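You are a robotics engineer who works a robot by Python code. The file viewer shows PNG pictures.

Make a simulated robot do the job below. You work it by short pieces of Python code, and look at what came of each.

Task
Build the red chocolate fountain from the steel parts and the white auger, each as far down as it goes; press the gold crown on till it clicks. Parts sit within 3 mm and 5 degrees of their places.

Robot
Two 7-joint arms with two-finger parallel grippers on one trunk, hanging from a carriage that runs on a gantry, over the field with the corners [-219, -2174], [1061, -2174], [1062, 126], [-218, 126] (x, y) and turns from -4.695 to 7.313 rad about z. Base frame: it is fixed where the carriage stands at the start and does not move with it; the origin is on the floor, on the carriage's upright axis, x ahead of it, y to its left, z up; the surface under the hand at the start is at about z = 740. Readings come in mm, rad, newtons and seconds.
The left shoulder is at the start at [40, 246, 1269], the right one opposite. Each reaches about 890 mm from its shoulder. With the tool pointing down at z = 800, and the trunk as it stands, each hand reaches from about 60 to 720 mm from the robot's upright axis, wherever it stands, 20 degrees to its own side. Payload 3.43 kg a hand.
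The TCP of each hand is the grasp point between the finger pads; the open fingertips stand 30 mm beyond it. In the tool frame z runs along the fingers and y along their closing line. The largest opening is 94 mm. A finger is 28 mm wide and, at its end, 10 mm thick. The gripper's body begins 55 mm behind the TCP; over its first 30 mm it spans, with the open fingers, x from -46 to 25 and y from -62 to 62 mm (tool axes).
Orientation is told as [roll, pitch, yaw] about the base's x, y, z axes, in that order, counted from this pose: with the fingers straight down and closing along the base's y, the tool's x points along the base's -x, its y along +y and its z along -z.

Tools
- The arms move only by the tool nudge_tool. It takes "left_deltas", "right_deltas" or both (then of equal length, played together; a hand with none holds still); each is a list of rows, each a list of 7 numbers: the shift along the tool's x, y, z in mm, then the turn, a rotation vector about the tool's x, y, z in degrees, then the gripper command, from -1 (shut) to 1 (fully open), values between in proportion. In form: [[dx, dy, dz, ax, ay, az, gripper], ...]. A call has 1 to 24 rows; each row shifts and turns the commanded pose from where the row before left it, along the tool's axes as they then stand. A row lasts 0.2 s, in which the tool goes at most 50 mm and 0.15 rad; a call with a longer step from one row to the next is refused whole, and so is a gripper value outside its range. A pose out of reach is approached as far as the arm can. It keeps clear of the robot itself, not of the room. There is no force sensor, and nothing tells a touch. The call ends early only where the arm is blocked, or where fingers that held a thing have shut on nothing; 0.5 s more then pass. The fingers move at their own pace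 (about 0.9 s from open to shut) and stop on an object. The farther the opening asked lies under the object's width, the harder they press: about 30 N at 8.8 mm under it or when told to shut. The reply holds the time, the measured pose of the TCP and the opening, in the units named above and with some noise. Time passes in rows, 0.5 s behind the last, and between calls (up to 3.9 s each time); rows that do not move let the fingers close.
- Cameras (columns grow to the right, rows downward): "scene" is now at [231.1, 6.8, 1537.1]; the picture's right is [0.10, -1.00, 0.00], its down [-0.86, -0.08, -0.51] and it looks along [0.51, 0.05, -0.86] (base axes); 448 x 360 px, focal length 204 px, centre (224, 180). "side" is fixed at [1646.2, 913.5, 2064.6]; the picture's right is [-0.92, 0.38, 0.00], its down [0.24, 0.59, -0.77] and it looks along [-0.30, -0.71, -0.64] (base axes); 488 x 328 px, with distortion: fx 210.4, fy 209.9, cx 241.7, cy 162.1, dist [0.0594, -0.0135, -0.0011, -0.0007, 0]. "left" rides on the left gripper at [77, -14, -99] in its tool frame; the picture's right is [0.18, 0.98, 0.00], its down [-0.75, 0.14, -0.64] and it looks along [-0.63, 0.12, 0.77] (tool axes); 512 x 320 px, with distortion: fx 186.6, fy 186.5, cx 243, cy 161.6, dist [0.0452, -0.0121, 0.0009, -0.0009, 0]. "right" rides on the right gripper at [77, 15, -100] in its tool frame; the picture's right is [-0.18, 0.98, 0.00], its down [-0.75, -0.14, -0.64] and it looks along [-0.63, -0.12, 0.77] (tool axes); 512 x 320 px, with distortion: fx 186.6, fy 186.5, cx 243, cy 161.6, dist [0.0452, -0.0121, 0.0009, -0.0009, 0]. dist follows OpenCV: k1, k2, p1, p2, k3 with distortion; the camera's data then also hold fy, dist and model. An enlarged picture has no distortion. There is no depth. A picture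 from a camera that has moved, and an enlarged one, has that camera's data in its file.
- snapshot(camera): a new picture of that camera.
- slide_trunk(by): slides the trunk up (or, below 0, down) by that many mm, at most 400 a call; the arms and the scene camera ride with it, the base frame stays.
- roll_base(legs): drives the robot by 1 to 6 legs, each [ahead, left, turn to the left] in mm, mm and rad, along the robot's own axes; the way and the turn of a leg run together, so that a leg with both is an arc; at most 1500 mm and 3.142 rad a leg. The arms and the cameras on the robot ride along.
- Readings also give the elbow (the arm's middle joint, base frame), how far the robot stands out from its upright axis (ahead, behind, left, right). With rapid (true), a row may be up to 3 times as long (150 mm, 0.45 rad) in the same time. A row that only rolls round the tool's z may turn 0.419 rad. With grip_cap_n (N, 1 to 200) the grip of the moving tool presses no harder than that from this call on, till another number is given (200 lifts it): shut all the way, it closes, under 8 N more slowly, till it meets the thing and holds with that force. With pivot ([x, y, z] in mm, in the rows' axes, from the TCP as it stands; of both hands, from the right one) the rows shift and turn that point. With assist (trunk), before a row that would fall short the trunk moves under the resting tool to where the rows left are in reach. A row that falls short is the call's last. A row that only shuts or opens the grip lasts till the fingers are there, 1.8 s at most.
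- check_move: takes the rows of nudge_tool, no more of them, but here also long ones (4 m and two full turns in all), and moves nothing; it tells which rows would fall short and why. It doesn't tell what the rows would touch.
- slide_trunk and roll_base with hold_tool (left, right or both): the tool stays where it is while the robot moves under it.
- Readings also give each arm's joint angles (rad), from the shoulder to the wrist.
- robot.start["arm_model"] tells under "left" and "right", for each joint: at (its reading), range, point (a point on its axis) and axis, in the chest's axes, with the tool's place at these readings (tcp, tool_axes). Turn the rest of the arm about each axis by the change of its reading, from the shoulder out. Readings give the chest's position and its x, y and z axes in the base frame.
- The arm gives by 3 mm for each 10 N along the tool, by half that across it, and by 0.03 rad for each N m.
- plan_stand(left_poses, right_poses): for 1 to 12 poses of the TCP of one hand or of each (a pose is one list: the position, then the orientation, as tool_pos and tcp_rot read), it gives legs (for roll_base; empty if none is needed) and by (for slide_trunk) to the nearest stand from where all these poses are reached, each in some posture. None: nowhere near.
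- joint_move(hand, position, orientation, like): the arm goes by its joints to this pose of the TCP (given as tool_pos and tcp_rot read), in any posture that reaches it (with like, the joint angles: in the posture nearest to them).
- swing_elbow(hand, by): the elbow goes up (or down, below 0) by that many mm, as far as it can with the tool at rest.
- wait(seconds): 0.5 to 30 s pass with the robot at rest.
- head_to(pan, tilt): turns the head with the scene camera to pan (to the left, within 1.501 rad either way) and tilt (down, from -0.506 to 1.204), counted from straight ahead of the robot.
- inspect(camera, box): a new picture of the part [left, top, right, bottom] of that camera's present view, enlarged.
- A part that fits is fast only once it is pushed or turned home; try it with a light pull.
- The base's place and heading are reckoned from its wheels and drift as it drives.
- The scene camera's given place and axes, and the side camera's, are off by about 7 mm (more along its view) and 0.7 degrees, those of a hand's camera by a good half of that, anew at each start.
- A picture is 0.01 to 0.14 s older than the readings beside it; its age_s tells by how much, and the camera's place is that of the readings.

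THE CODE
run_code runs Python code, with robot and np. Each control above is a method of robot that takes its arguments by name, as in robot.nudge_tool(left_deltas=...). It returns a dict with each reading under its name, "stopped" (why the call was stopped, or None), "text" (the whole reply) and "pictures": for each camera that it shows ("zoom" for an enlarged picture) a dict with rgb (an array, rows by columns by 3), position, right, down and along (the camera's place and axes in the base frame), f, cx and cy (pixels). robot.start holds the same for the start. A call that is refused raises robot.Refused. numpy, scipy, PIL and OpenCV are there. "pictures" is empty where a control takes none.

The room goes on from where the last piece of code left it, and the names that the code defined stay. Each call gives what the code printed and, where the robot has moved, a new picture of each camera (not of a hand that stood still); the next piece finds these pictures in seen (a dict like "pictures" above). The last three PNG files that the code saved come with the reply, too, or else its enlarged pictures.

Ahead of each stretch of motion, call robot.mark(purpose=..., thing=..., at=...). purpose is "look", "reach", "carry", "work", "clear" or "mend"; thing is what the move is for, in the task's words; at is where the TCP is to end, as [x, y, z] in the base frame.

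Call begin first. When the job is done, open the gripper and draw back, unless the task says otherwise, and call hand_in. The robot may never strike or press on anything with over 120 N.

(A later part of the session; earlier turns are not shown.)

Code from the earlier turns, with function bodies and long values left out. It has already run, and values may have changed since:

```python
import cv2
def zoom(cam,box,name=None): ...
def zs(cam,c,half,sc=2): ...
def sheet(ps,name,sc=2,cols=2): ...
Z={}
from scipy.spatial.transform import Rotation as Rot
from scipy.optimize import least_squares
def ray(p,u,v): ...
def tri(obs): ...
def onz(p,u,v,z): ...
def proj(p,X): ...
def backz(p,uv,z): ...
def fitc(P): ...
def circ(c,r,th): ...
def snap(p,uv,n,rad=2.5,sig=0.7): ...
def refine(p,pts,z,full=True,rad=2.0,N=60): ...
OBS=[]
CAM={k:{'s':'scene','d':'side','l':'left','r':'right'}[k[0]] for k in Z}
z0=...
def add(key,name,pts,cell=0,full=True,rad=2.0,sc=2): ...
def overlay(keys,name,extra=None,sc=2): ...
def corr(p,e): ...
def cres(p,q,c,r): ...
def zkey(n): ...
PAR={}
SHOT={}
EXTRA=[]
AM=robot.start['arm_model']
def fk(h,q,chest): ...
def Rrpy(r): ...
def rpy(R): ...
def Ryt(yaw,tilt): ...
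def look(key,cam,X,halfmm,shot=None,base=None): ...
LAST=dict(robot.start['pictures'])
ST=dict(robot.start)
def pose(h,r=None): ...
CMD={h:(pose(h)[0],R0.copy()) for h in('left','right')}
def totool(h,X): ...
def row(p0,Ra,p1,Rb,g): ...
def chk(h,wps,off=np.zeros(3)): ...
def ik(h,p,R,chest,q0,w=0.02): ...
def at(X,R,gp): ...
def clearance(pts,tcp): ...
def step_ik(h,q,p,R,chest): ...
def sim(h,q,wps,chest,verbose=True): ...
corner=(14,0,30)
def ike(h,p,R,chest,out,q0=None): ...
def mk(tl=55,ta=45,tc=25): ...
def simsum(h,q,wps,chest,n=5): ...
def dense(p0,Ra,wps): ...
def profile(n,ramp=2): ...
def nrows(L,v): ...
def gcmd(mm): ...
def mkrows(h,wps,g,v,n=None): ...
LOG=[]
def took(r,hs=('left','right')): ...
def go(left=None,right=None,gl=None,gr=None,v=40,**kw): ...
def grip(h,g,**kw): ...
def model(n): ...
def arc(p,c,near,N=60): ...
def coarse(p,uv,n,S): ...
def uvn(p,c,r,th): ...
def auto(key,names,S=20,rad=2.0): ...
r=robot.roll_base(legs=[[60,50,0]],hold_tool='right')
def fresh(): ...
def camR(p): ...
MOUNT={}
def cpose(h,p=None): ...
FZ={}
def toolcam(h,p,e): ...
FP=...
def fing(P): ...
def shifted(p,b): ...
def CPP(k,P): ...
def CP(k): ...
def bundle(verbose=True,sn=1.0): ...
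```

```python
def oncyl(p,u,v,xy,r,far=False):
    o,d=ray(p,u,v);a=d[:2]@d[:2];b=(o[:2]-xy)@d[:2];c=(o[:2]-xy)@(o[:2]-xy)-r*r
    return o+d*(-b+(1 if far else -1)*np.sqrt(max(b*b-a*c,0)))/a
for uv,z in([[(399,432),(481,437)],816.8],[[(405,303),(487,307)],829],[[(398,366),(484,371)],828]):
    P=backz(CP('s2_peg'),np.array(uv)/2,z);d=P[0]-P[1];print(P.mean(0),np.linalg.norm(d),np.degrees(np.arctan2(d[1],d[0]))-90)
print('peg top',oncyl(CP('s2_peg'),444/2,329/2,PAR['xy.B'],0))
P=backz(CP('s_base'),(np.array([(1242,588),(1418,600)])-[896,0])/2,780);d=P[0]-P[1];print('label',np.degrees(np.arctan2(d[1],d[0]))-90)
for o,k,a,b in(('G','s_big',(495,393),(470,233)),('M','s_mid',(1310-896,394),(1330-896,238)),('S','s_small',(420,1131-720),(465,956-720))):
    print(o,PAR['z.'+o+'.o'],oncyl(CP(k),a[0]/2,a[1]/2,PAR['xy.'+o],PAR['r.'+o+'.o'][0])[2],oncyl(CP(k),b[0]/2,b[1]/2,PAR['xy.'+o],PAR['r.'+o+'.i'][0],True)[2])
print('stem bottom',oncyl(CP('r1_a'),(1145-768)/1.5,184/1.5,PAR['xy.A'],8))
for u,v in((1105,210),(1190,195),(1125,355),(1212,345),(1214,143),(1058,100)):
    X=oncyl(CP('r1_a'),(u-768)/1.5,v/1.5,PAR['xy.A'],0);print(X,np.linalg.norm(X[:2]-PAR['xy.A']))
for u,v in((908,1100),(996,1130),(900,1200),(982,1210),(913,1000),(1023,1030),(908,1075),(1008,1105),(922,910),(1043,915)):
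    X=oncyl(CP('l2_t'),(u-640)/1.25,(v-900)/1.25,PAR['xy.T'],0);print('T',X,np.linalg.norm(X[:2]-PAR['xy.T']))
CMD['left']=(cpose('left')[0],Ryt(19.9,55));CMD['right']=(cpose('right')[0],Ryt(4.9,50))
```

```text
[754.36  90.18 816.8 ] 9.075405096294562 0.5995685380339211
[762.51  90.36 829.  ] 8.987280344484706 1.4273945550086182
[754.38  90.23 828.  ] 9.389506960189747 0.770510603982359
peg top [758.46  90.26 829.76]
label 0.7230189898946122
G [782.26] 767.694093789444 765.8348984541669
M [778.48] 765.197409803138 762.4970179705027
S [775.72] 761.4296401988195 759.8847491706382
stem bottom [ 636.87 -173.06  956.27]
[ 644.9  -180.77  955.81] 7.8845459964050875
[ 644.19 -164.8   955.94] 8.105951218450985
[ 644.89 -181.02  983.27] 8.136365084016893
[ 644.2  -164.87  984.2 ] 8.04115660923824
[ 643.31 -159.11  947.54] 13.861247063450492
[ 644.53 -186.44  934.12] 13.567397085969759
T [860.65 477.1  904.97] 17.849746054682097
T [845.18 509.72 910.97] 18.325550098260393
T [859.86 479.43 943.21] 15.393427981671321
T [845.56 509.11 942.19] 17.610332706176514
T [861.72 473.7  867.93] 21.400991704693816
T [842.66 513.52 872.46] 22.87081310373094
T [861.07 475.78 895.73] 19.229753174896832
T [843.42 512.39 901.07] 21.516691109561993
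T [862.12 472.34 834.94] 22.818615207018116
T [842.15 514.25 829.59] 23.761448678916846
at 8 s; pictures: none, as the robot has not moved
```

```python
def fwd(yaw): return np.array([np.cos(np.radians(yaw)),np.sin(np.radians(yaw)),0])
UP=np.array([0,0,1.])
def P3(o,z): return np.r_[PAR['xy.'+o],z]
Rg=Ryt(25,55);X=P3('T',910)-1.5*fwd(25)
w=[at(X-45*fwd(25)+20*UP,Rg,corner),at(X,Rg,corner)]
robot.mark(purpose='reach',thing='steel tower tube',at=w[-1][0].tolist())
go(left=w,gl=gcmd(62))
fresh()
def rep(h):
    p,R=cpose(h);print(h,'cam-pose err',p-CMD[h][0],np.degrees(Rot.from_matrix(R@CMD[h][1].T).as_rotvec()))
rep('left')
look('l3_t','left',P3('T',900),70,'3');auto('l3_t',['T.s2','T.s3'],8)
look('d3_t','side',P3('T',920),70,'3')
def draw(key,circles,sc=1.5,lines=()):
    p=CP(key);im=cv2.resize(p['rgb'],None,fx=sc,fy=sc,interpolation=cv2.INTER_CUBIC)
    for c in circles:
        X=circ(c[0],c[1],np.linspace(0,6.28,40)) if isinstance(c,tuple) else c
        for u in proj(p,X): cv2.circle(im,(int(u[0]*sc*4-2),int(u[1]*sc*4-2)),4,(255,0,0),-1,cv2.LINE_AA,2)
    return {'rgb':im}
TC=[model(n) for n in('T.top','T.s3','T.s2','T.s1')]
sheet([draw('l3_t',TC),draw('d3_t',TC)],'a.png',1)
p,R=cpose('left');print((P3('T',927)-p)@R)
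```

```text
left pos [838.2 486.1 937.9] err [ 0.5   0.04 -0.78] rot err [ 0.01  0.13 -0.1 ] open 62.2 
   q [ 1.78  0.69 -2.07  1.11 -0.69 -0.43  2.39] elbow [ 376.9  489.9 1165.8] clr 40
t 9.7 chest [58.9, 49.7, 1120.9]
left cam-pose err [-0.81  0.21 -2.97] [ 0.2   0.14 -0.06]
l3_t shift [ 2 -6]
[-3.61 -0.55 20.3 ]
at 10 s; pictures: scene, left, side, a.png
```

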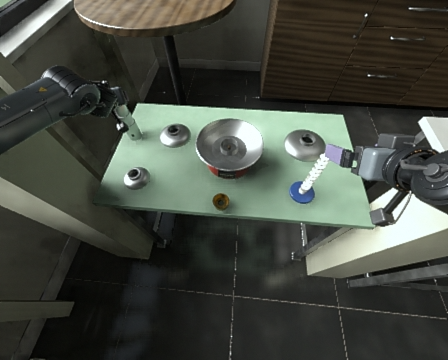

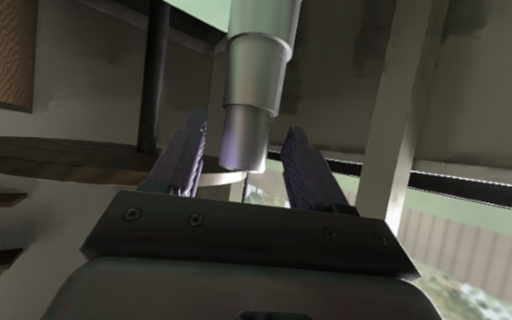

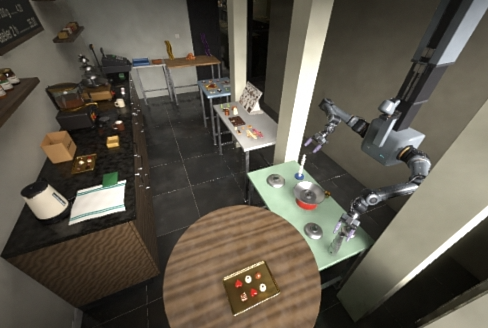

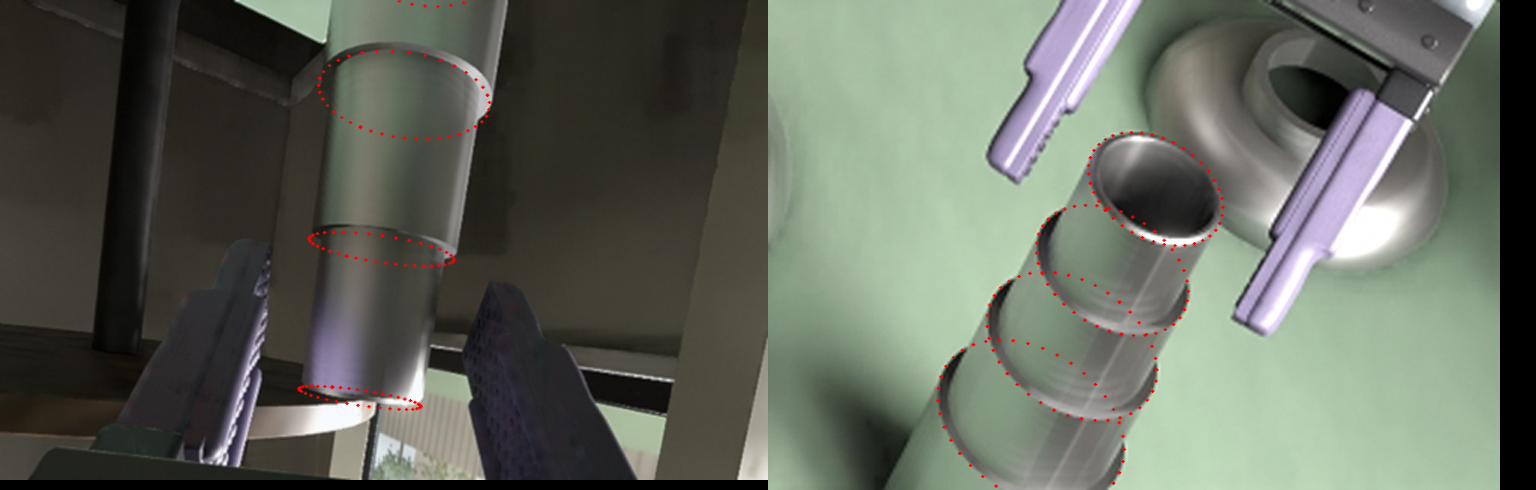

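```python
def intool(h,X): p,R=CMD[h];return (np.array(X)-p)@R
GP={'T':intool('left',P3('T',740.8))}
grip('left',-1)
Rp=Ryt(-22,55)
w=[at(P3('T',800),Rg,GP['T'])+(45,),at((822,360,885),Ryt(8,55),GP['T'])+(70,),at(P3('B',885),Rp,GP['T'])+(25,),at(P3('B',848),Rp,GP['T'])]
robot.mark(purpose='carry',thing='steel tower tube',at=at(P3('B',817),Rp,GP['T'])[0].tolist())
go(left=w);fresh();rep('left')
look('s4','scene',P3('B',870),60,'4');look('d4','side',P3('B',870),60,'4');look('r4','right',P3('B',930),130,'4');look('d4b','side',P3('B',960),100,'4')
def towerC(zb,d=(0,0),t=(0,0)): return [(np.r_[PAR['xy.B']+d+np.array(t)*(model(n)[0][2]-740.8)/206,model(n)[0][2]-740.8+zb],model(n)[1]) for n in('T.top','T.s3','T.s2','T.s1','T.bot')]
sheet([draw(k,towerC(848)+[model('B.co')],1.75) for k in('s4','d4','r4','d4b')],'a.png',1)
```

```text
left pos [838.3 486.6 938.3] err [ 0.6   0.54 -0.38] rot err [ 0.01  0.13 -0.1 ] open 35.7 
   q [ 1.78  0.69 -2.06  1.11 -0.69 -0.43  2.38] elbow [ 380.2  488.2 1166.7] clr 40
t 10.8 chest [58.8, 49.7, 1120.9]
left pos [ 742.1   96.1 1046.4] err [ 0.37 -0.96  0.52] rot err [0.36 0.1  0.13] open 35.7 
   q [ 1.97  0.47 -1.87  1.61 -0.75 -0.32  2.3 ] elbow [ 396.2  422.6 1236.5] clr 92
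t 14.9 chest [59.5, 48.8, 1121.3]
left cam-pose err [-0.47 -0.46 -1.42] [0.38 0.03 0.03]
at 15 s; pictures: scene, left, side, a.png
```

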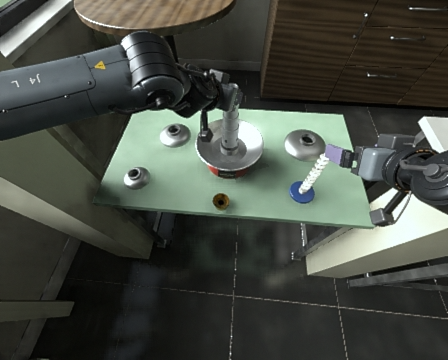

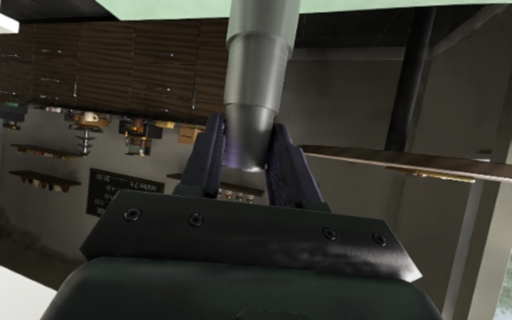

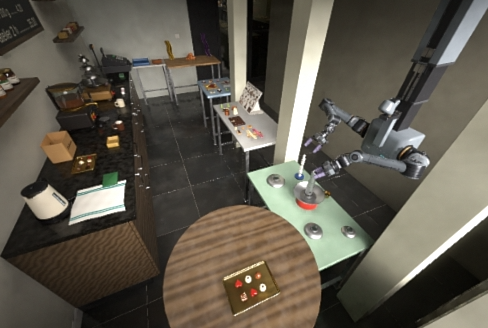

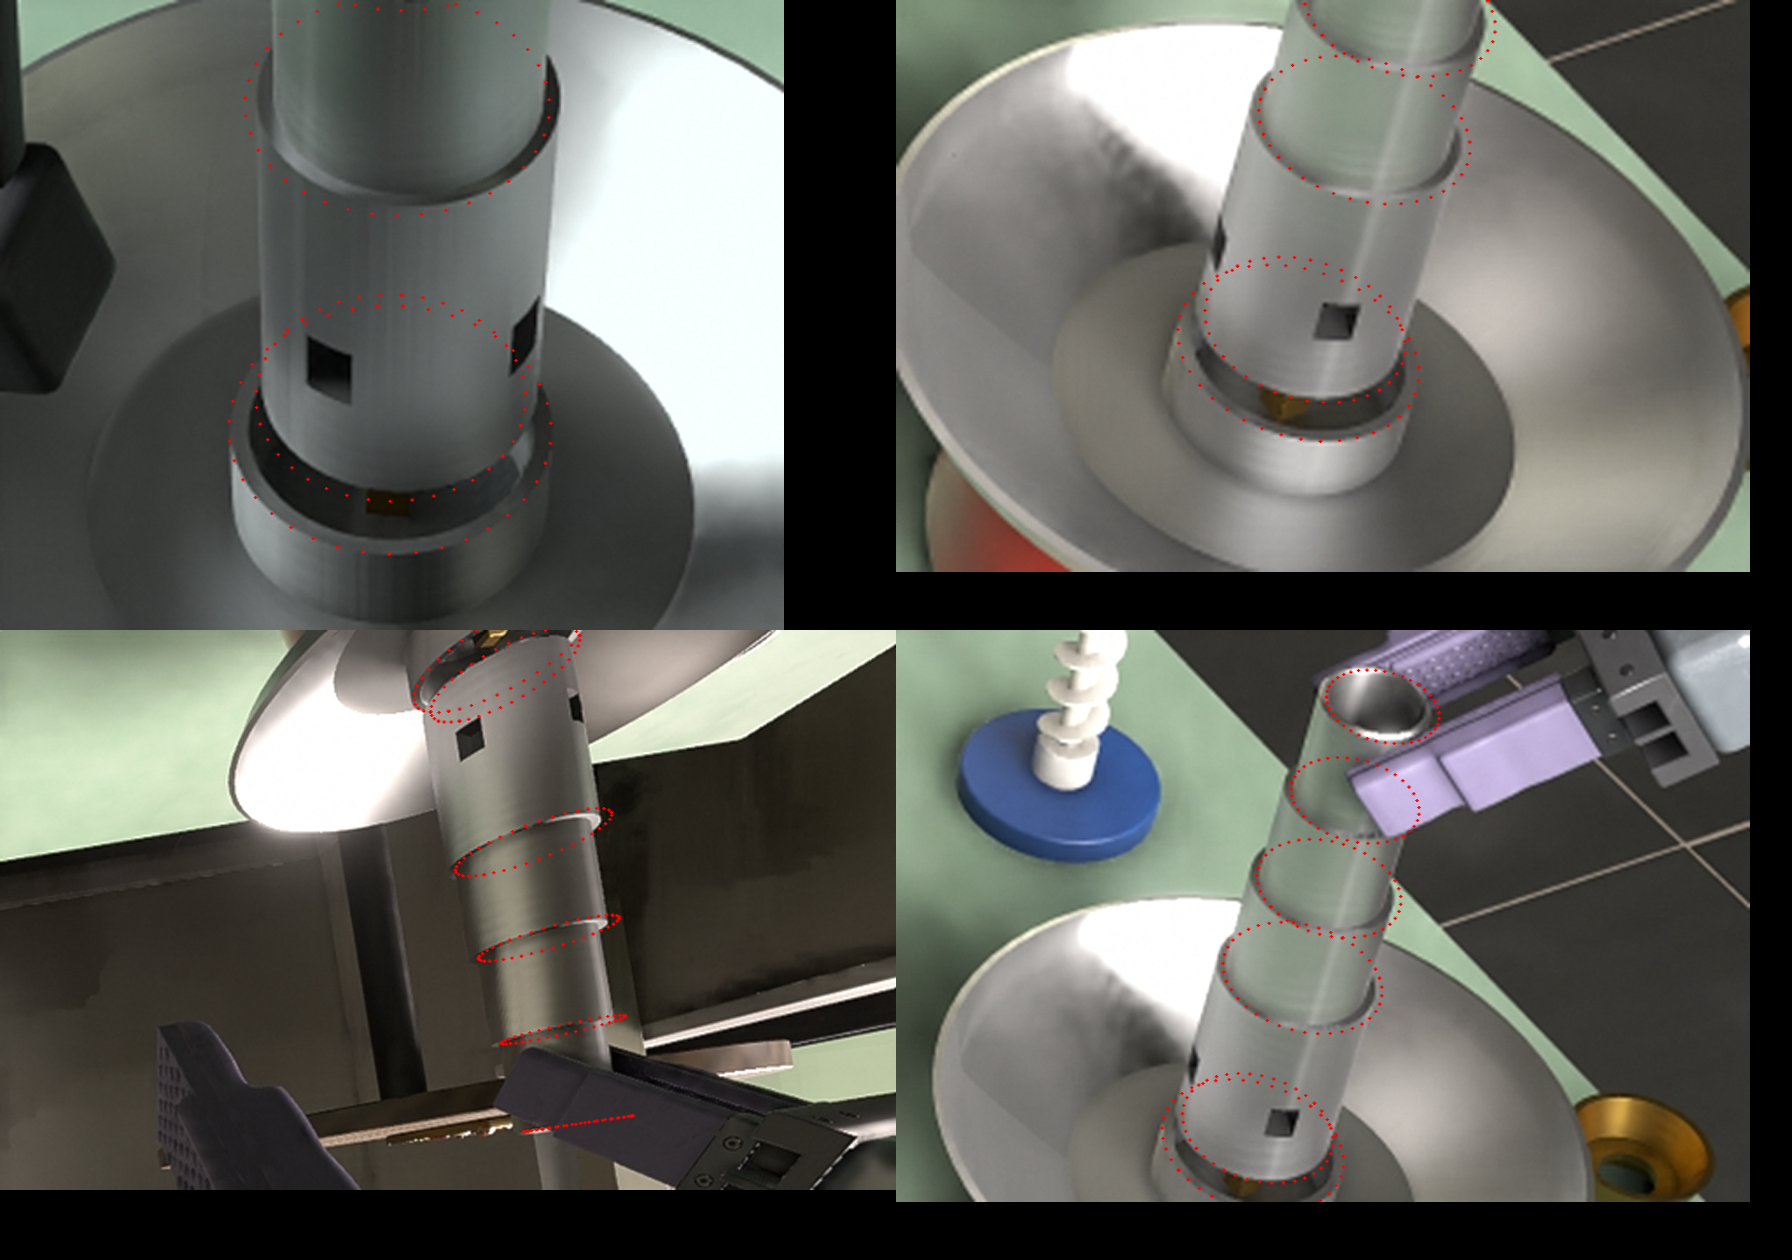

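```python
def edges(key,c,r,near=True,S=10,th=None,rad=2.0):
    p=CP(key);uv,nn=uvn(p,c,r,arc(p,c,near,80) if th is None else th);uv=uv+coarse(p,uv,nn,S)
    for it in range(2):
        q,ok=snap(p,uv,nn,rad)
        if ok.sum()<6: return np.zeros((0,2))
        e=((q-uv)*nn).sum(1)
        s=least_squares(lambda s:(nn@s-e)[ok],np.zeros(2),loss='cauchy',f_scale=0.5).x;ok&=abs(nn@s-e)<1.0;uv=uv+s
    return q[ok]
def usepose(key,ref):
    for a in('position','right','down','along'): Z[key][a]=Z[ref][a]
    SHOT[key]=SHOT[ref]
def fitobj(items,zref,tp=3.0,zp=20,S=10):
    E=[(k,c,r,edges(k,c,r,near,S)) for k,(c,r),near in items];E=[e for e in E if len(e[3])>5]
    def f(x,parts=False):
        R=[cres(CP(k),q,c+x[:3]+np.r_[np.radians(x[3:5])*(c[2]-zref),0],r) for k,c,r,q in E]
        return R if parts else np.r_[np.concatenate(R)*0.5,x[3:5]/tp,x[2]/zp]
    x=least_squares(f,np.zeros(5),loss='soft_l1',f_scale=0.3).x
    print('offset',x[:3],'lean deg',x[3:],[(e[0],len(r),round(float(np.sqrt((r**2).mean())),1)) for e,r in zip(E,f(x,True))]);return x
print(Z['s4']['position']-Z['s2_b']['position'],1000*(Z['s4']['along']-Z['s2_b']['along']),Z['r4']['position']-Z['r2_b']['position'],1000*(Z['r4']['along']-Z['r2_b']['along']))
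usepose('r4','r2_b')
C=towerC(848)
x=fitobj([('s4',C[3],1),('s4',C[4],1),('d4',C[3],1),('d4',C[4],1),('d4b',C[0],0),('d4b',C[2],1),('r4',C[3],1),('r4',C[2],1)],848)
fitobj([('s4',model('B.co'),1),('d4',model('B.co'),1)],839,S=2)
```

```text
[0.1 0.2 0.6] [0.  0.2 0. ] [ 0.7 -0.2  1. ] [-0.2 -2.3 -1.4]
offset [ 1.71 -1.72  0.62] lean deg [ 0.05 -0.04] [('s4', 35, 0.2), ('s4', 35, 0.6), ('d4', 31, 0.3), ('d4', 40, 0.5), ('d4b', 62, 0.4), ('d4b', 31, 0.5), ('r4', 33, 0.2), ('r4', 36, 0.2)]
offset [ 0.05 -0.24 -0.09] lean deg [ 0. -0.] [('s4', 33, 0.2), ('d4', 34, 0.3)]
at 15 s; pictures: none, as the robot has not moved
```

```python
GP['T']=intool('left',P3('B',848)+[1.7,-1.55,0.6])
w=[at(P3('B',844),Rp,GP['T'])+(2,),at(P3('B',815.6),Rp,GP['T'])]
go(left=w,v=9);fresh();rep('left')
look('s5','scene',P3('B',890),70,'5');look('d5','side',P3('B',940),100,'5');look('r5','right',P3('B',930),130,'5');usepose('r5','r2_b')
C=towerC(816.8)
x=fitobj([('s5',C[3],1),('s5',C[2],1),('d5',C[3],1),('d5',C[0],0),('d5',C[2],1),('r5',C[3],1),('r5',C[2],1)],817,S=6)
sheet([draw(k,C[:4]+[model('B.co')],1.75) for k in('s5','d5')],'a.png',1)
```

```text
left pos [ 739.1   98.1 1014.4] err [-0.93 -0.51  1.52] rot err [ 0.23 -0.04  0.1 ] open 35.7 
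   q [ 1.91  0.49 -1.88  1.64 -0.7  -0.38  2.28] elbow [ 398.1  426.6 1219.3] clr 85
t 16.3 chest [59.7, 48.8, 1121.3]
left cam-pose err [-1.72  1.12  0.79] [ 0.27 -0.04 -0.05]
offset [-0.73  0.04  0.39] lean deg [-0.05  0.12] [('s5', 36, 0.3), ('s5', 35, 0.4), ('d5', 34, 0.3), ('d5', 59, 0.3), ('d5', 34, 0.4), ('r5', 33, 0.6), ('r5', 33, 0.6)]
at 16 s; pictures: scene, left, side, a.png
```

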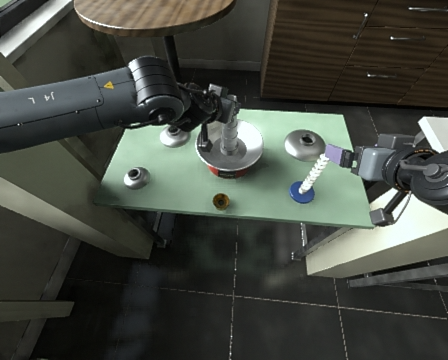

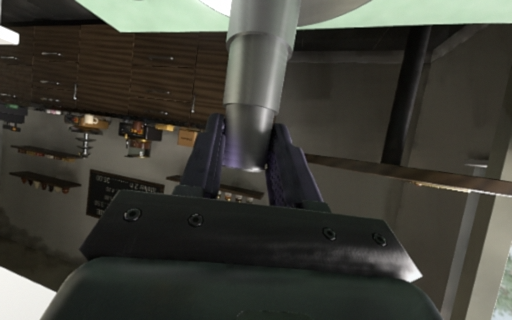

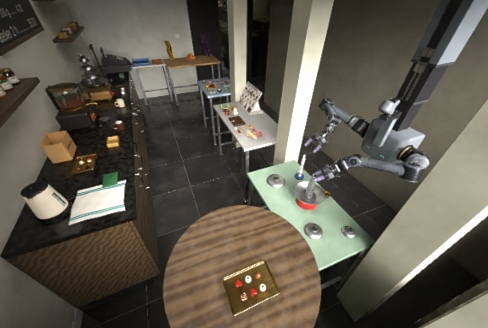

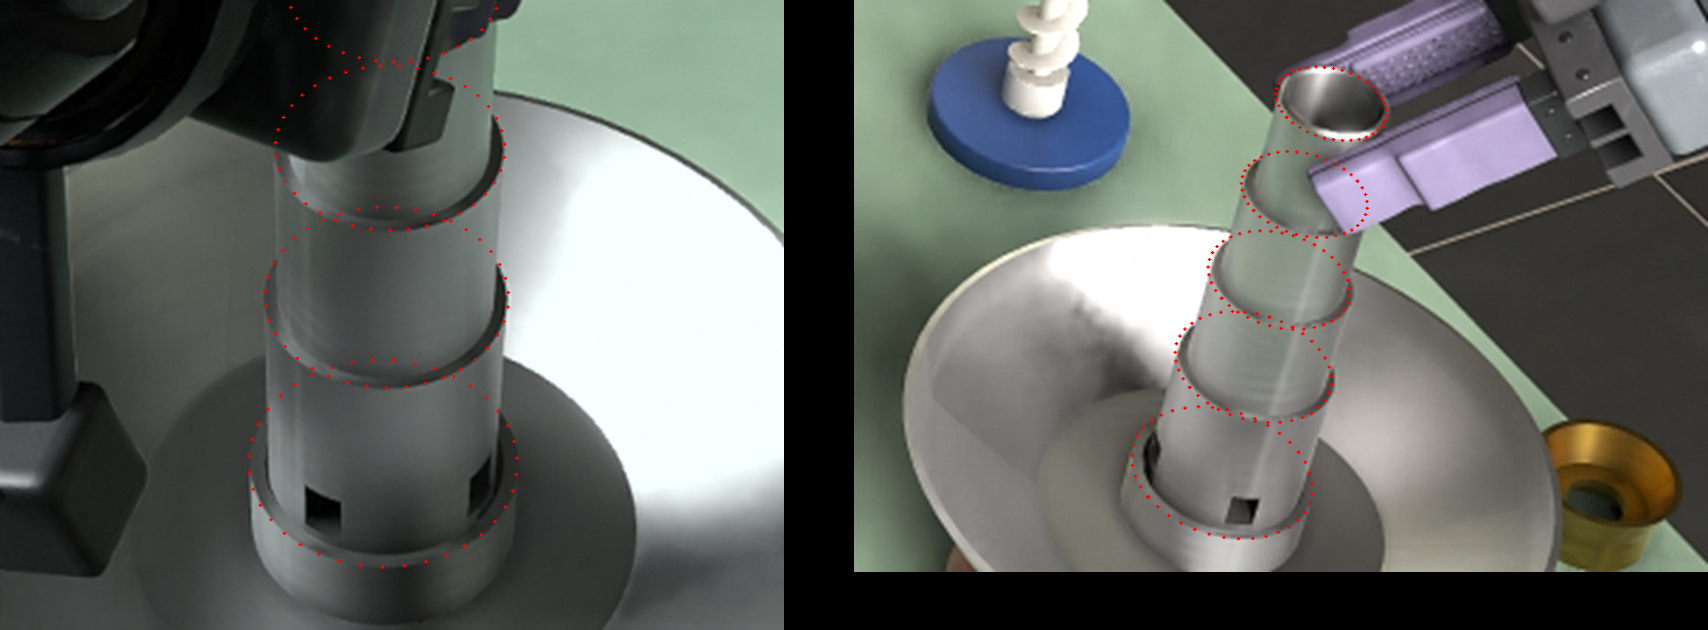

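```python
def hcam(h,ps):
    p,R=ps;t,Rc=MOUNT[h];q=dict(robot.start['pictures'][h]);R2=R@Rc;q.update(position=p+R@t,right=R2[:,0],down=R2[:,1],along=R2[:,2]);return corr(q,PAR['cam.'+h])
WL=at((760,275,905),Ryt(-22,55),corner)
print(proj(hcam('left',WL),np.array([P3('B',z) for z in(895,1024,1045,1100)])))
robot.mark(purpose='clear',thing='steel tower tube',at=WL[0].tolist())
grip('left',gcmd(72))
c0=CMD['left'][0]+CMD['left'][1]@np.array(corner)
go(left=[at(c0-62*fwd(-22),Rp,corner)+(25,),at((722,205,950),Rp,corner)+(40,),WL]);fresh()
look('s6_ab','scene',P3('A',780),32,'6');look('d6_ab','side',P3('A',780),32,'6');look('d6_at','side',P3('A',955),32,'6');look('s6_at','scene',P3('A',955),32,'6')
sheet([Z[k] for k in('s6_ab','d6_ab','s6_at','d6_at')],'a.png',2)
```

```text
[[ 71.6   88.35]
 [ 61.82 213.99]
 [ 60.32 233.26]
 [ 56.51 282.27]]
left pos [ 739.3   99.1 1012.7] err [-0.73  0.49 -0.18] rot err [ 0.16 -0.13  0.05] open 71.5 
   q [ 1.91  0.49 -1.89  1.64 -0.7  -0.38  2.28] elbow [ 398.1  426.6 1219.3] clr 85
t 17.5 chest [59.8, 48.8, 1121.3]
left pos [745.1 281.9 934.1] err [0.44 0.7  0.42] rot err [ 0.16 -0.13  0.05] open 71.5 
   q [ 1.83  0.89 -2.04  1.69 -0.39 -0.25  1.91] elbow [ 330.8  540.2 1167.2] clr 49
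t 19.9 chest [60.1, 48.9, 1120.9]
at 20 s; pictures: scene, left, side, a.png
```

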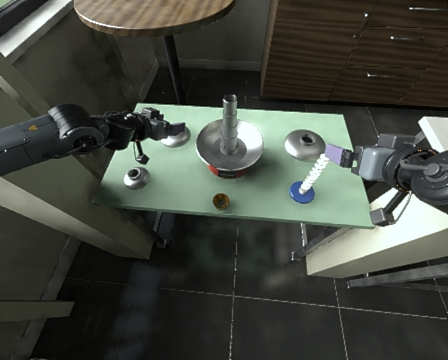

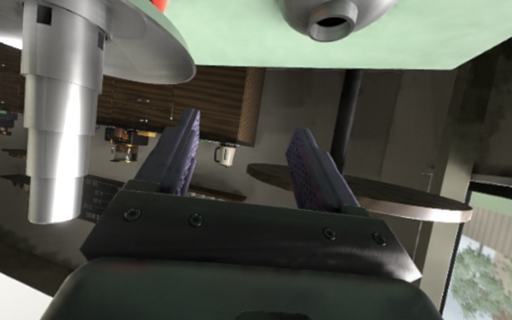

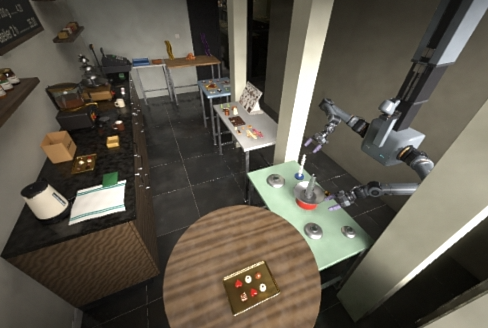

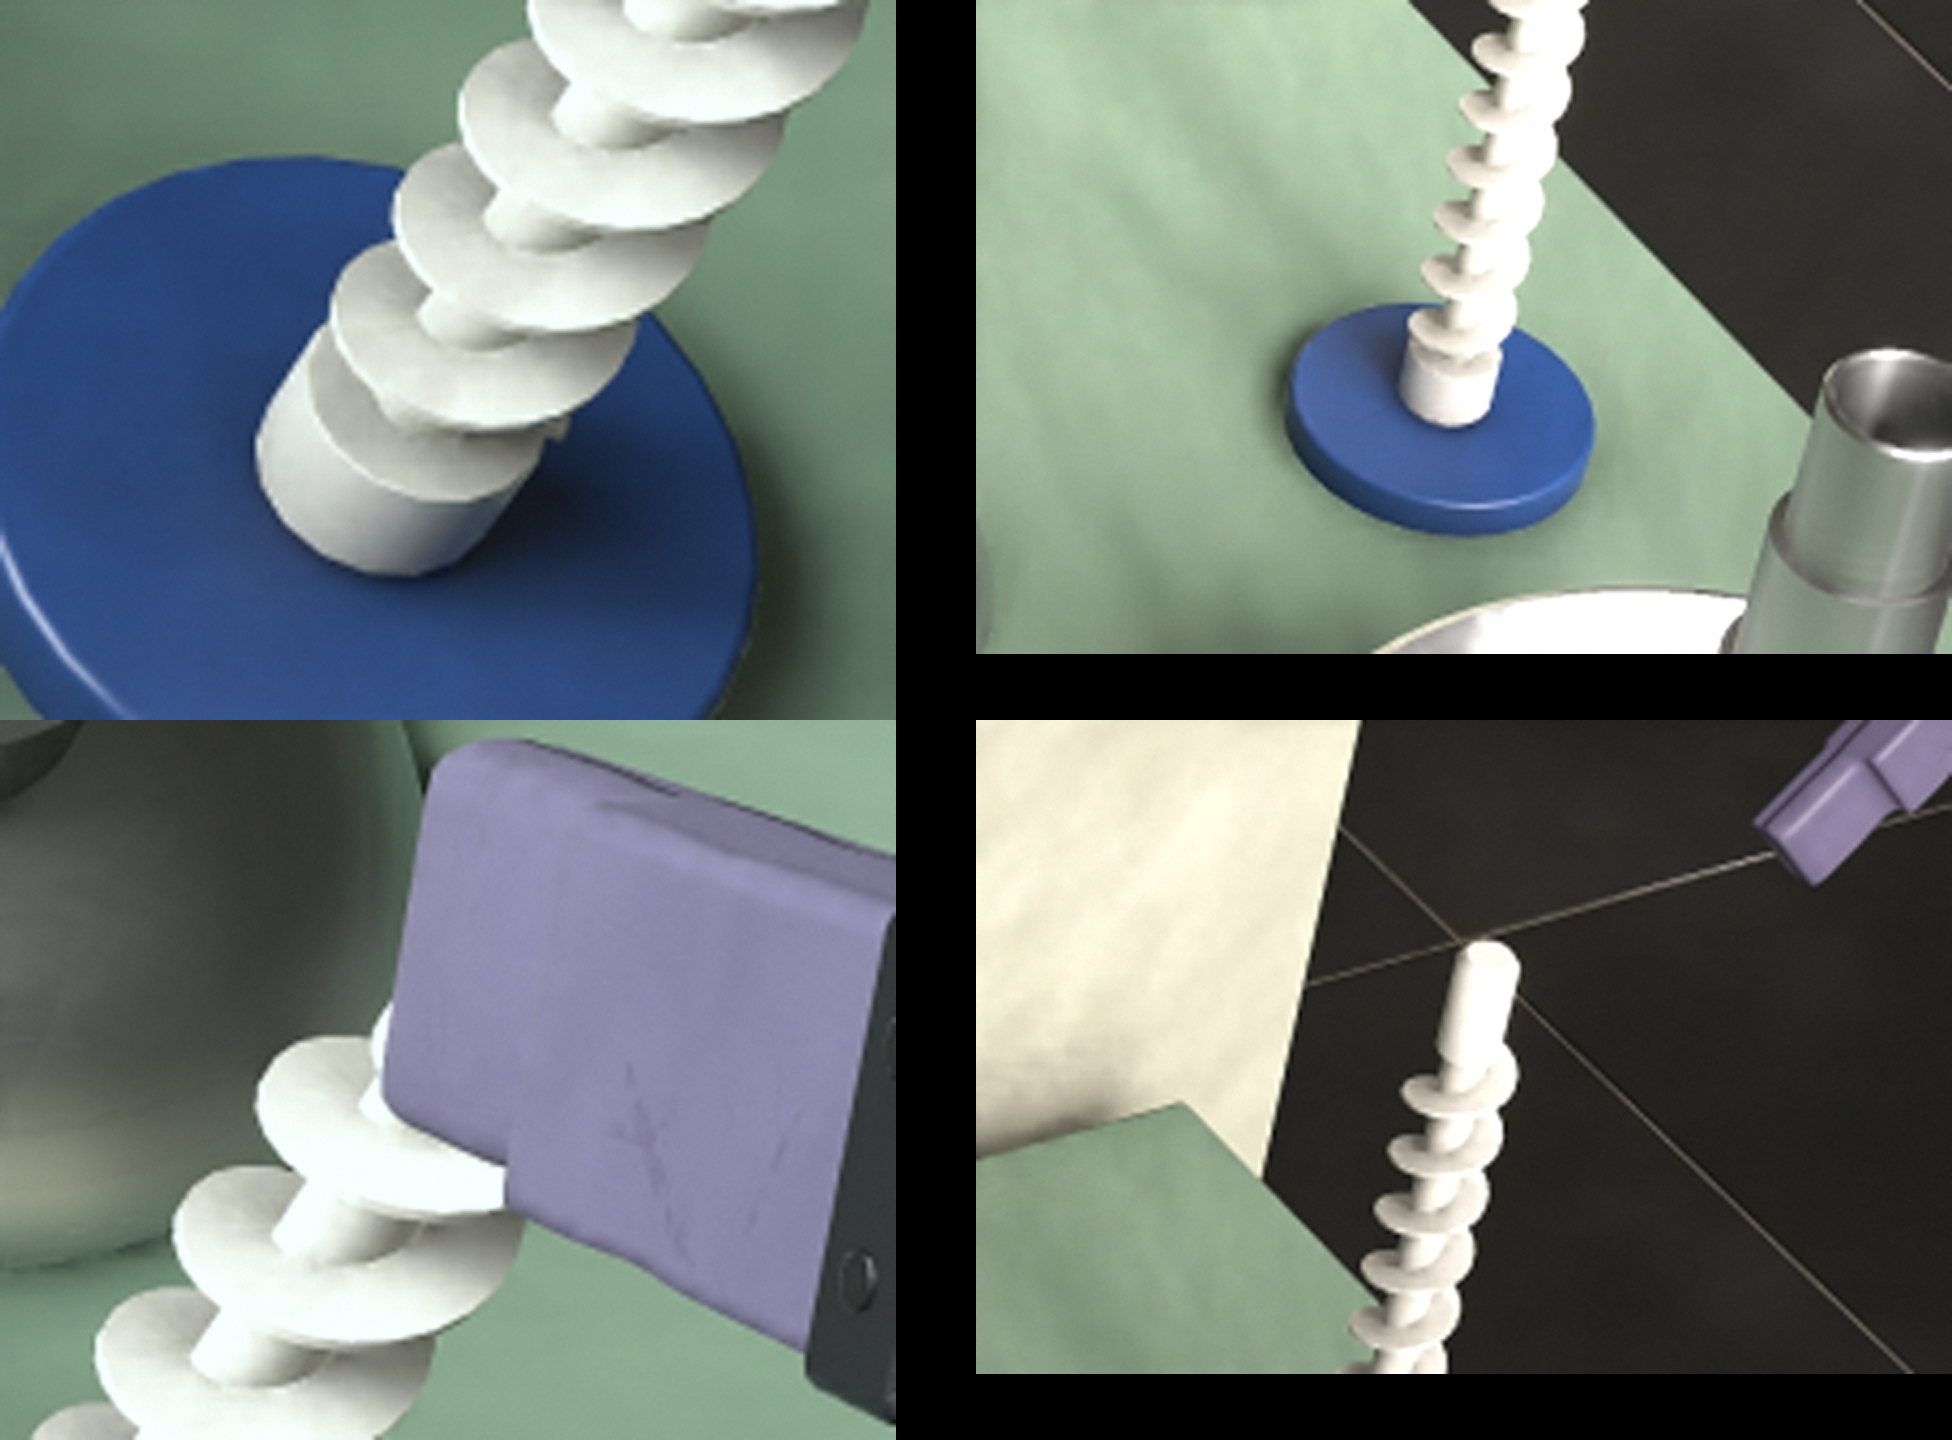

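```python
def az(X,xy): return np.degrees(np.arctan2(X[1]-xy[1],X[0]-xy[0])),np.linalg.norm(X[:2]-xy),X[2]
X,e=tri([(CP('r1_a'),(1077-768)/1.5,199/1.5),(CP('s_big'),676/2,616/2)]);print('top end',az(X,PAR['xy.A']),e)
for far in(0,1): print(az(oncyl(CP('r1_a'),(1077-768)/1.5,199/1.5,PAR['xy.A'],13.7,far),PAR['xy.A']),az(oncyl(CP('s6_ab'),561/2,441/2,PAR['xy.H'],13.7,far),PAR['xy.H']),az(oncyl(CP('s_big'),676/2,616/2,PAR['xy.A'],13.7,far),PAR['xy.A']))
P=backz(CP('s6_ab'),np.array([(465,434),(561,441)])/2,771);print(az(P[1],P[0,:2]),az(P[1],PAR['xy.H']))
print('hub',fitc(backz(CP('s6_ab'),np.array([(255,450),(275,515),(330,560),(400,576),(462,553)])/2,752.4)),fitc(backz(CP('s6_ab'),np.array([(309,380),(325,440),(380,487),(450,501),(515,480),(543,445)])/2,770)))
look('l6','left',P3('B',960),110,'6');look('s6','scene',P3('B',960),90,'6');look('d6','side',P3('B',960),90,'6');look('r6','right',P3('B',930),130,'6');usepose('r6','r2_b')
C=towerC(816.8)
xT=fitobj([('s6',C[3],1),('s6',C[2],1),('s6',C[1],1),('s6',C[0],0),('d6',C[3],1),('d6',C[0],0),('d6',C[2],1),('d6',C[1],1),('r6',C[3],1),('r6',C[2],1)],817,S=4,tp=0.2)
look('s6t','scene',P3('B',1022),25,'6')
sheet([draw('l6',C[:4],1.75),draw('s6t',[],1.75)],'a.png',1)
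```

```text
top end (np.float64(-112.89736024780166), np.float64(13.699226734158854), np.float64(955.6108432938297)) [0.0, 0.0]
(np.float64(-112.71337243223283), np.float64(13.699999999999855), np.float64(955.6012974168804)) (np.float64(-125.40482506417287), np.float64(14.017224894067846), np.float64(779.989069840282)) (np.float64(-119.89480729004407), np.float64(13.69999999999987), np.float64(957.7131584739357))
(np.float64(-69.6648539573263), np.float64(13.69999999999985), np.float64(950.5393743232196)) (np.float64(-125.40482506417287), np.float64(14.017224894067846), np.float64(779.989069840282)) (np.float64(-111.91630951004606), np.float64(13.69999999999986), np.float64(955.2904611388828))
(np.float64(-89.61855961463911), np.float64(9.939579967229077), np.float64(771.0)) (np.float64(-101.22264271837828), np.float64(15.36559338056306), np.float64(771.0))
hub (np.float64(646.1296532131046), np.float64(-174.4835881940529), np.float64(12.429548148770182)) (np.float64(645.6396139670106), np.float64(-174.45829135884708), np.float64(12.293678661122048))
offset [-0.57  0.49  0.18] lean deg [0.03 0.04] [('s6', 36, 0.3), ('s6', 39, 0.3), ('s6', 35, 0.4), ('s6', 61, 0.4), ('d6', 36, 0.3), ('d6', 73, 0.4), ('d6', 34, 0.3), ('d6', 30, 0.6), ('r6', 34, 0.6), ('r6', 31, 0.6)]
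at 20 s; pictures: a.png
```

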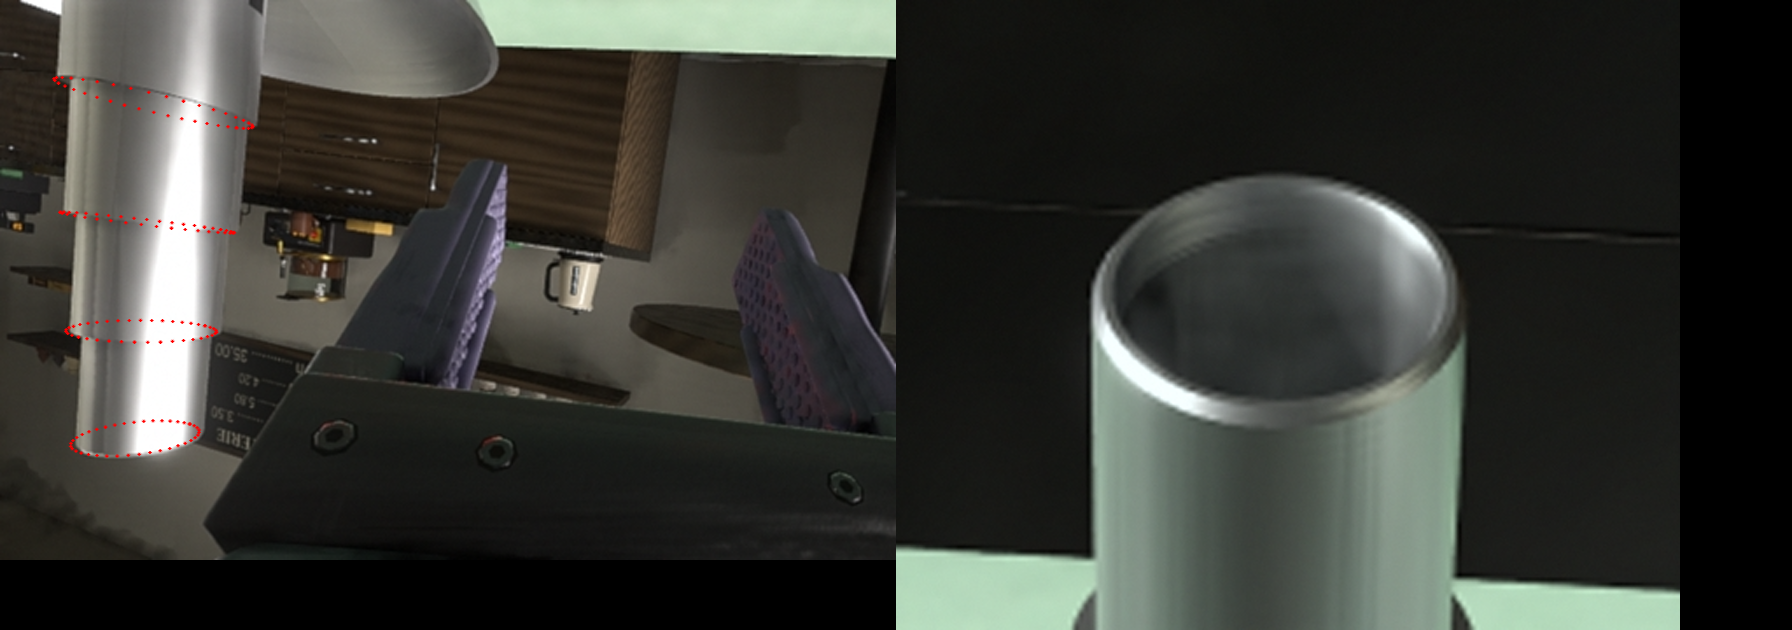

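```python
ps=[np.array(r['right_tool_pos']) for r,c in LOG[2:]];rs=Rot.from_matrix([Rrpy(r['right_tcp_rot']) for r,c in LOG[2:]]).mean()
print(np.mean(ps,0),np.std(ps,0),np.degrees((rs*Rot.from_matrix(CMD['right'][1]).inv()).as_rotvec()))
CMD['right']=(np.mean(ps,0),CMD['right'][1])
Rg=Ryt(3,50);X=P3('A',965.5)
w=[at(X-22*fwd(3)+18*UP,Rg,corner),at(X,Rg,corner)]
robot.mark(purpose='reach',thing='white auger',at=w[-1][0].tolist())
go(right=w,gr=gcmd(50),v=25);fresh();rep('right')
look('r7','right',P3('A',965),40,'7');look('d7','side',P3('A',965),50,'7')
def fingers(h):
    p,R=CMD[h];b=ST[h+'_opening']/2+1
    return np.array([p+R@np.array([x,s*b,30]) for s in(-1,1) for x in np.linspace(-14,14,5)])
AC=[(P3('A',987.3),6.2),(P3('A',956),8),fingers('right')]
sheet([draw('r7',AC,1.75),draw('d7',AC,1.75)],'a.png',1)
```

```text
[ 575.59 -188.11 1050.91] [0.19 0.36 0.15] [ 0.2   0.11 -0.06]
right pos [ 631.  -172.8  994.7] err [ 0.09  0.81 -0.81] rot err [ 0.1   0.27 -0.  ] open 50.6 
   q [ 2.03  0.9  -1.93  2.1  -1.04 -0.53  2.62] elbow [ 311.1 -444.6 1212.9] clr 75
t 21.6 chest [60.1, 48.9, 1120.9]
right cam-pose err [ 1.13  0.05 -2.16] [-0.09  0.29  0.03]
at 22 s; pictures: scene, right, side, a.png
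```

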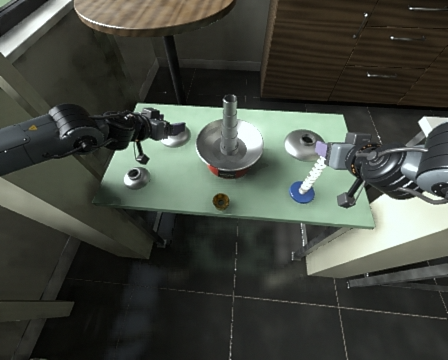

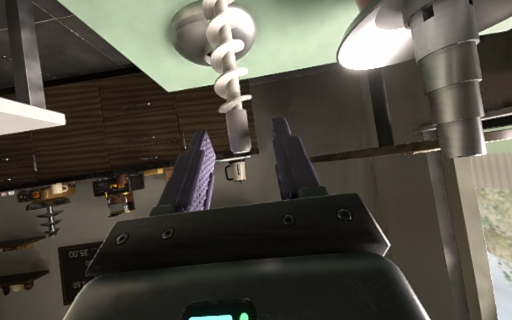

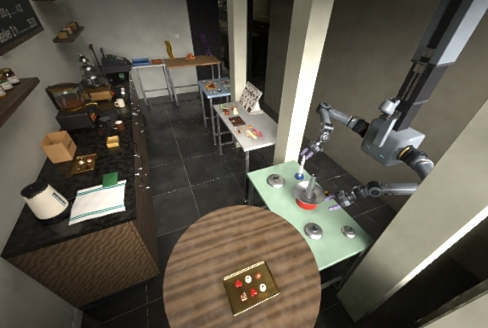

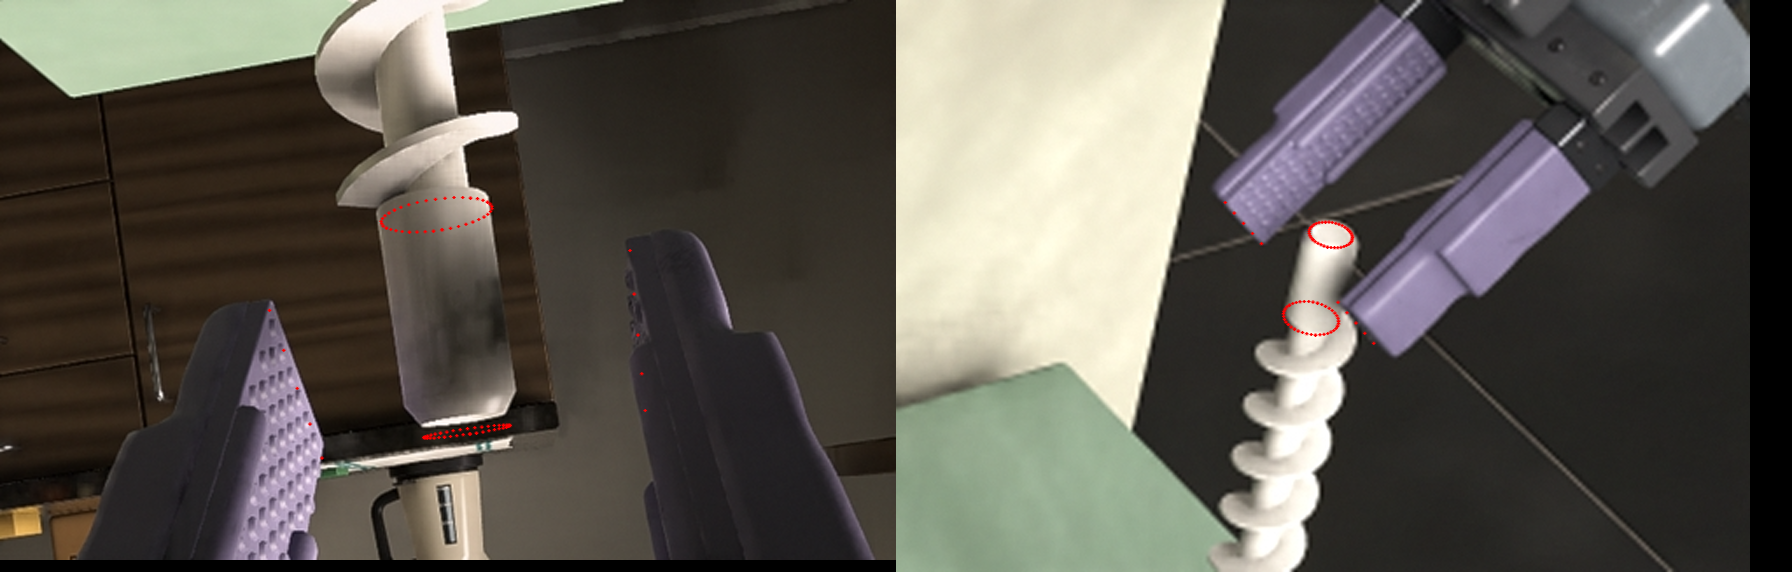

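```python
PAR['xy.F']=PAR['xy.B']+xT[:2]
GP['A']=intool('right',P3('A',752.4))
Rp=Ryt(27,50)
w=[at(P3('A',835),Rg,GP['A'])+(40,),at((705,-35,1052),Ryt(18,50),GP['A'])+(70,),at(P3('F',1052),Rp,GP['A'])+(12,),at(P3('F',1038),Rp,GP['A'])]
sim('right',np.array(ST['right_joint angles']),[a[:2] for a in w],np.array(ST['chest position']))
print(chk('right',[a[:2] for a in w])['text'])
grip('right',-1)
robot.mark(purpose='carry',thing='white auger',at=at(P3('F',817),Rp,GP['A'])[0].tolist())
go(right=w,v=35);fresh();rep('right')
look('l8','left',P3('F',1036),28,'8');look('s8','scene',P3('F',1045),35,'8');look('d8','side',P3('F',1045),40,'8');look('s8h','scene',P3('H',758),25,'8')
AC=[(P3('F',1038),12.4),(P3('F',1023),17.9)]
sheet([draw('l8',[],1.75),draw('s8',AC,1.75),draw('d8',AC,1.75),draw('s8h',[],1.75)],'a.png',1)
```

```text
[ 631. -174. 1078.] [ 2.18  0.88 -1.84  2.07 -1.18 -0.35  2.67] err 0 clr 76 jm 0.28 [ 300. -440. 1250.]
[ 692.  -39. 1295.] [ 2.36  0.41 -1.7   1.34 -1.22  0.13  2.31] err 0 clr 89 jm 0.25 [ 330. -303. 1348.]
[ 745.   84. 1295.] [ 2.29  0.01 -1.77  0.82 -1.09  0.3   2.12] err 0 clr 121 jm 0.26 [ 360. -172. 1339.]
[ 745.   84. 1281.] [ 2.27  0.05 -1.75  0.88 -1.08  0.26  2.14] err 0 clr 194 jm 0.38 [ 364. -182. 1335.]
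every row is in reach
right pos [ 631.1 -173.   994.6] err [ 0.19  0.61 -0.91] rot err [ 0.1   0.27 -0.  ] open 15.1 
   q [ 2.03  0.9  -1.93  2.1  -1.04 -0.53  2.62] elbow [ 309.8 -443.4 1216.8] clr 75
t 22.5 chest [60.1, 48.9, 1120.9]
right pos [ 748.5   83.7 1282. ] err [ 3.07 -0.74  0.89] rot err [ 0.05 -0.19  0.06] open 15.1 
   q [ 2.27  0.04 -1.77  0.87 -1.06  0.27  2.15] elbow [ 362.3 -182.7 1334.5] clr 195
t 26.1 chest [60.0, 48.7, 1120.6]
right cam-pose err [ 2.52 -0.89  0.53] [ 0.16 -0.16  0.02]
at 26 s; pictures: scene, right, side, a.png
```

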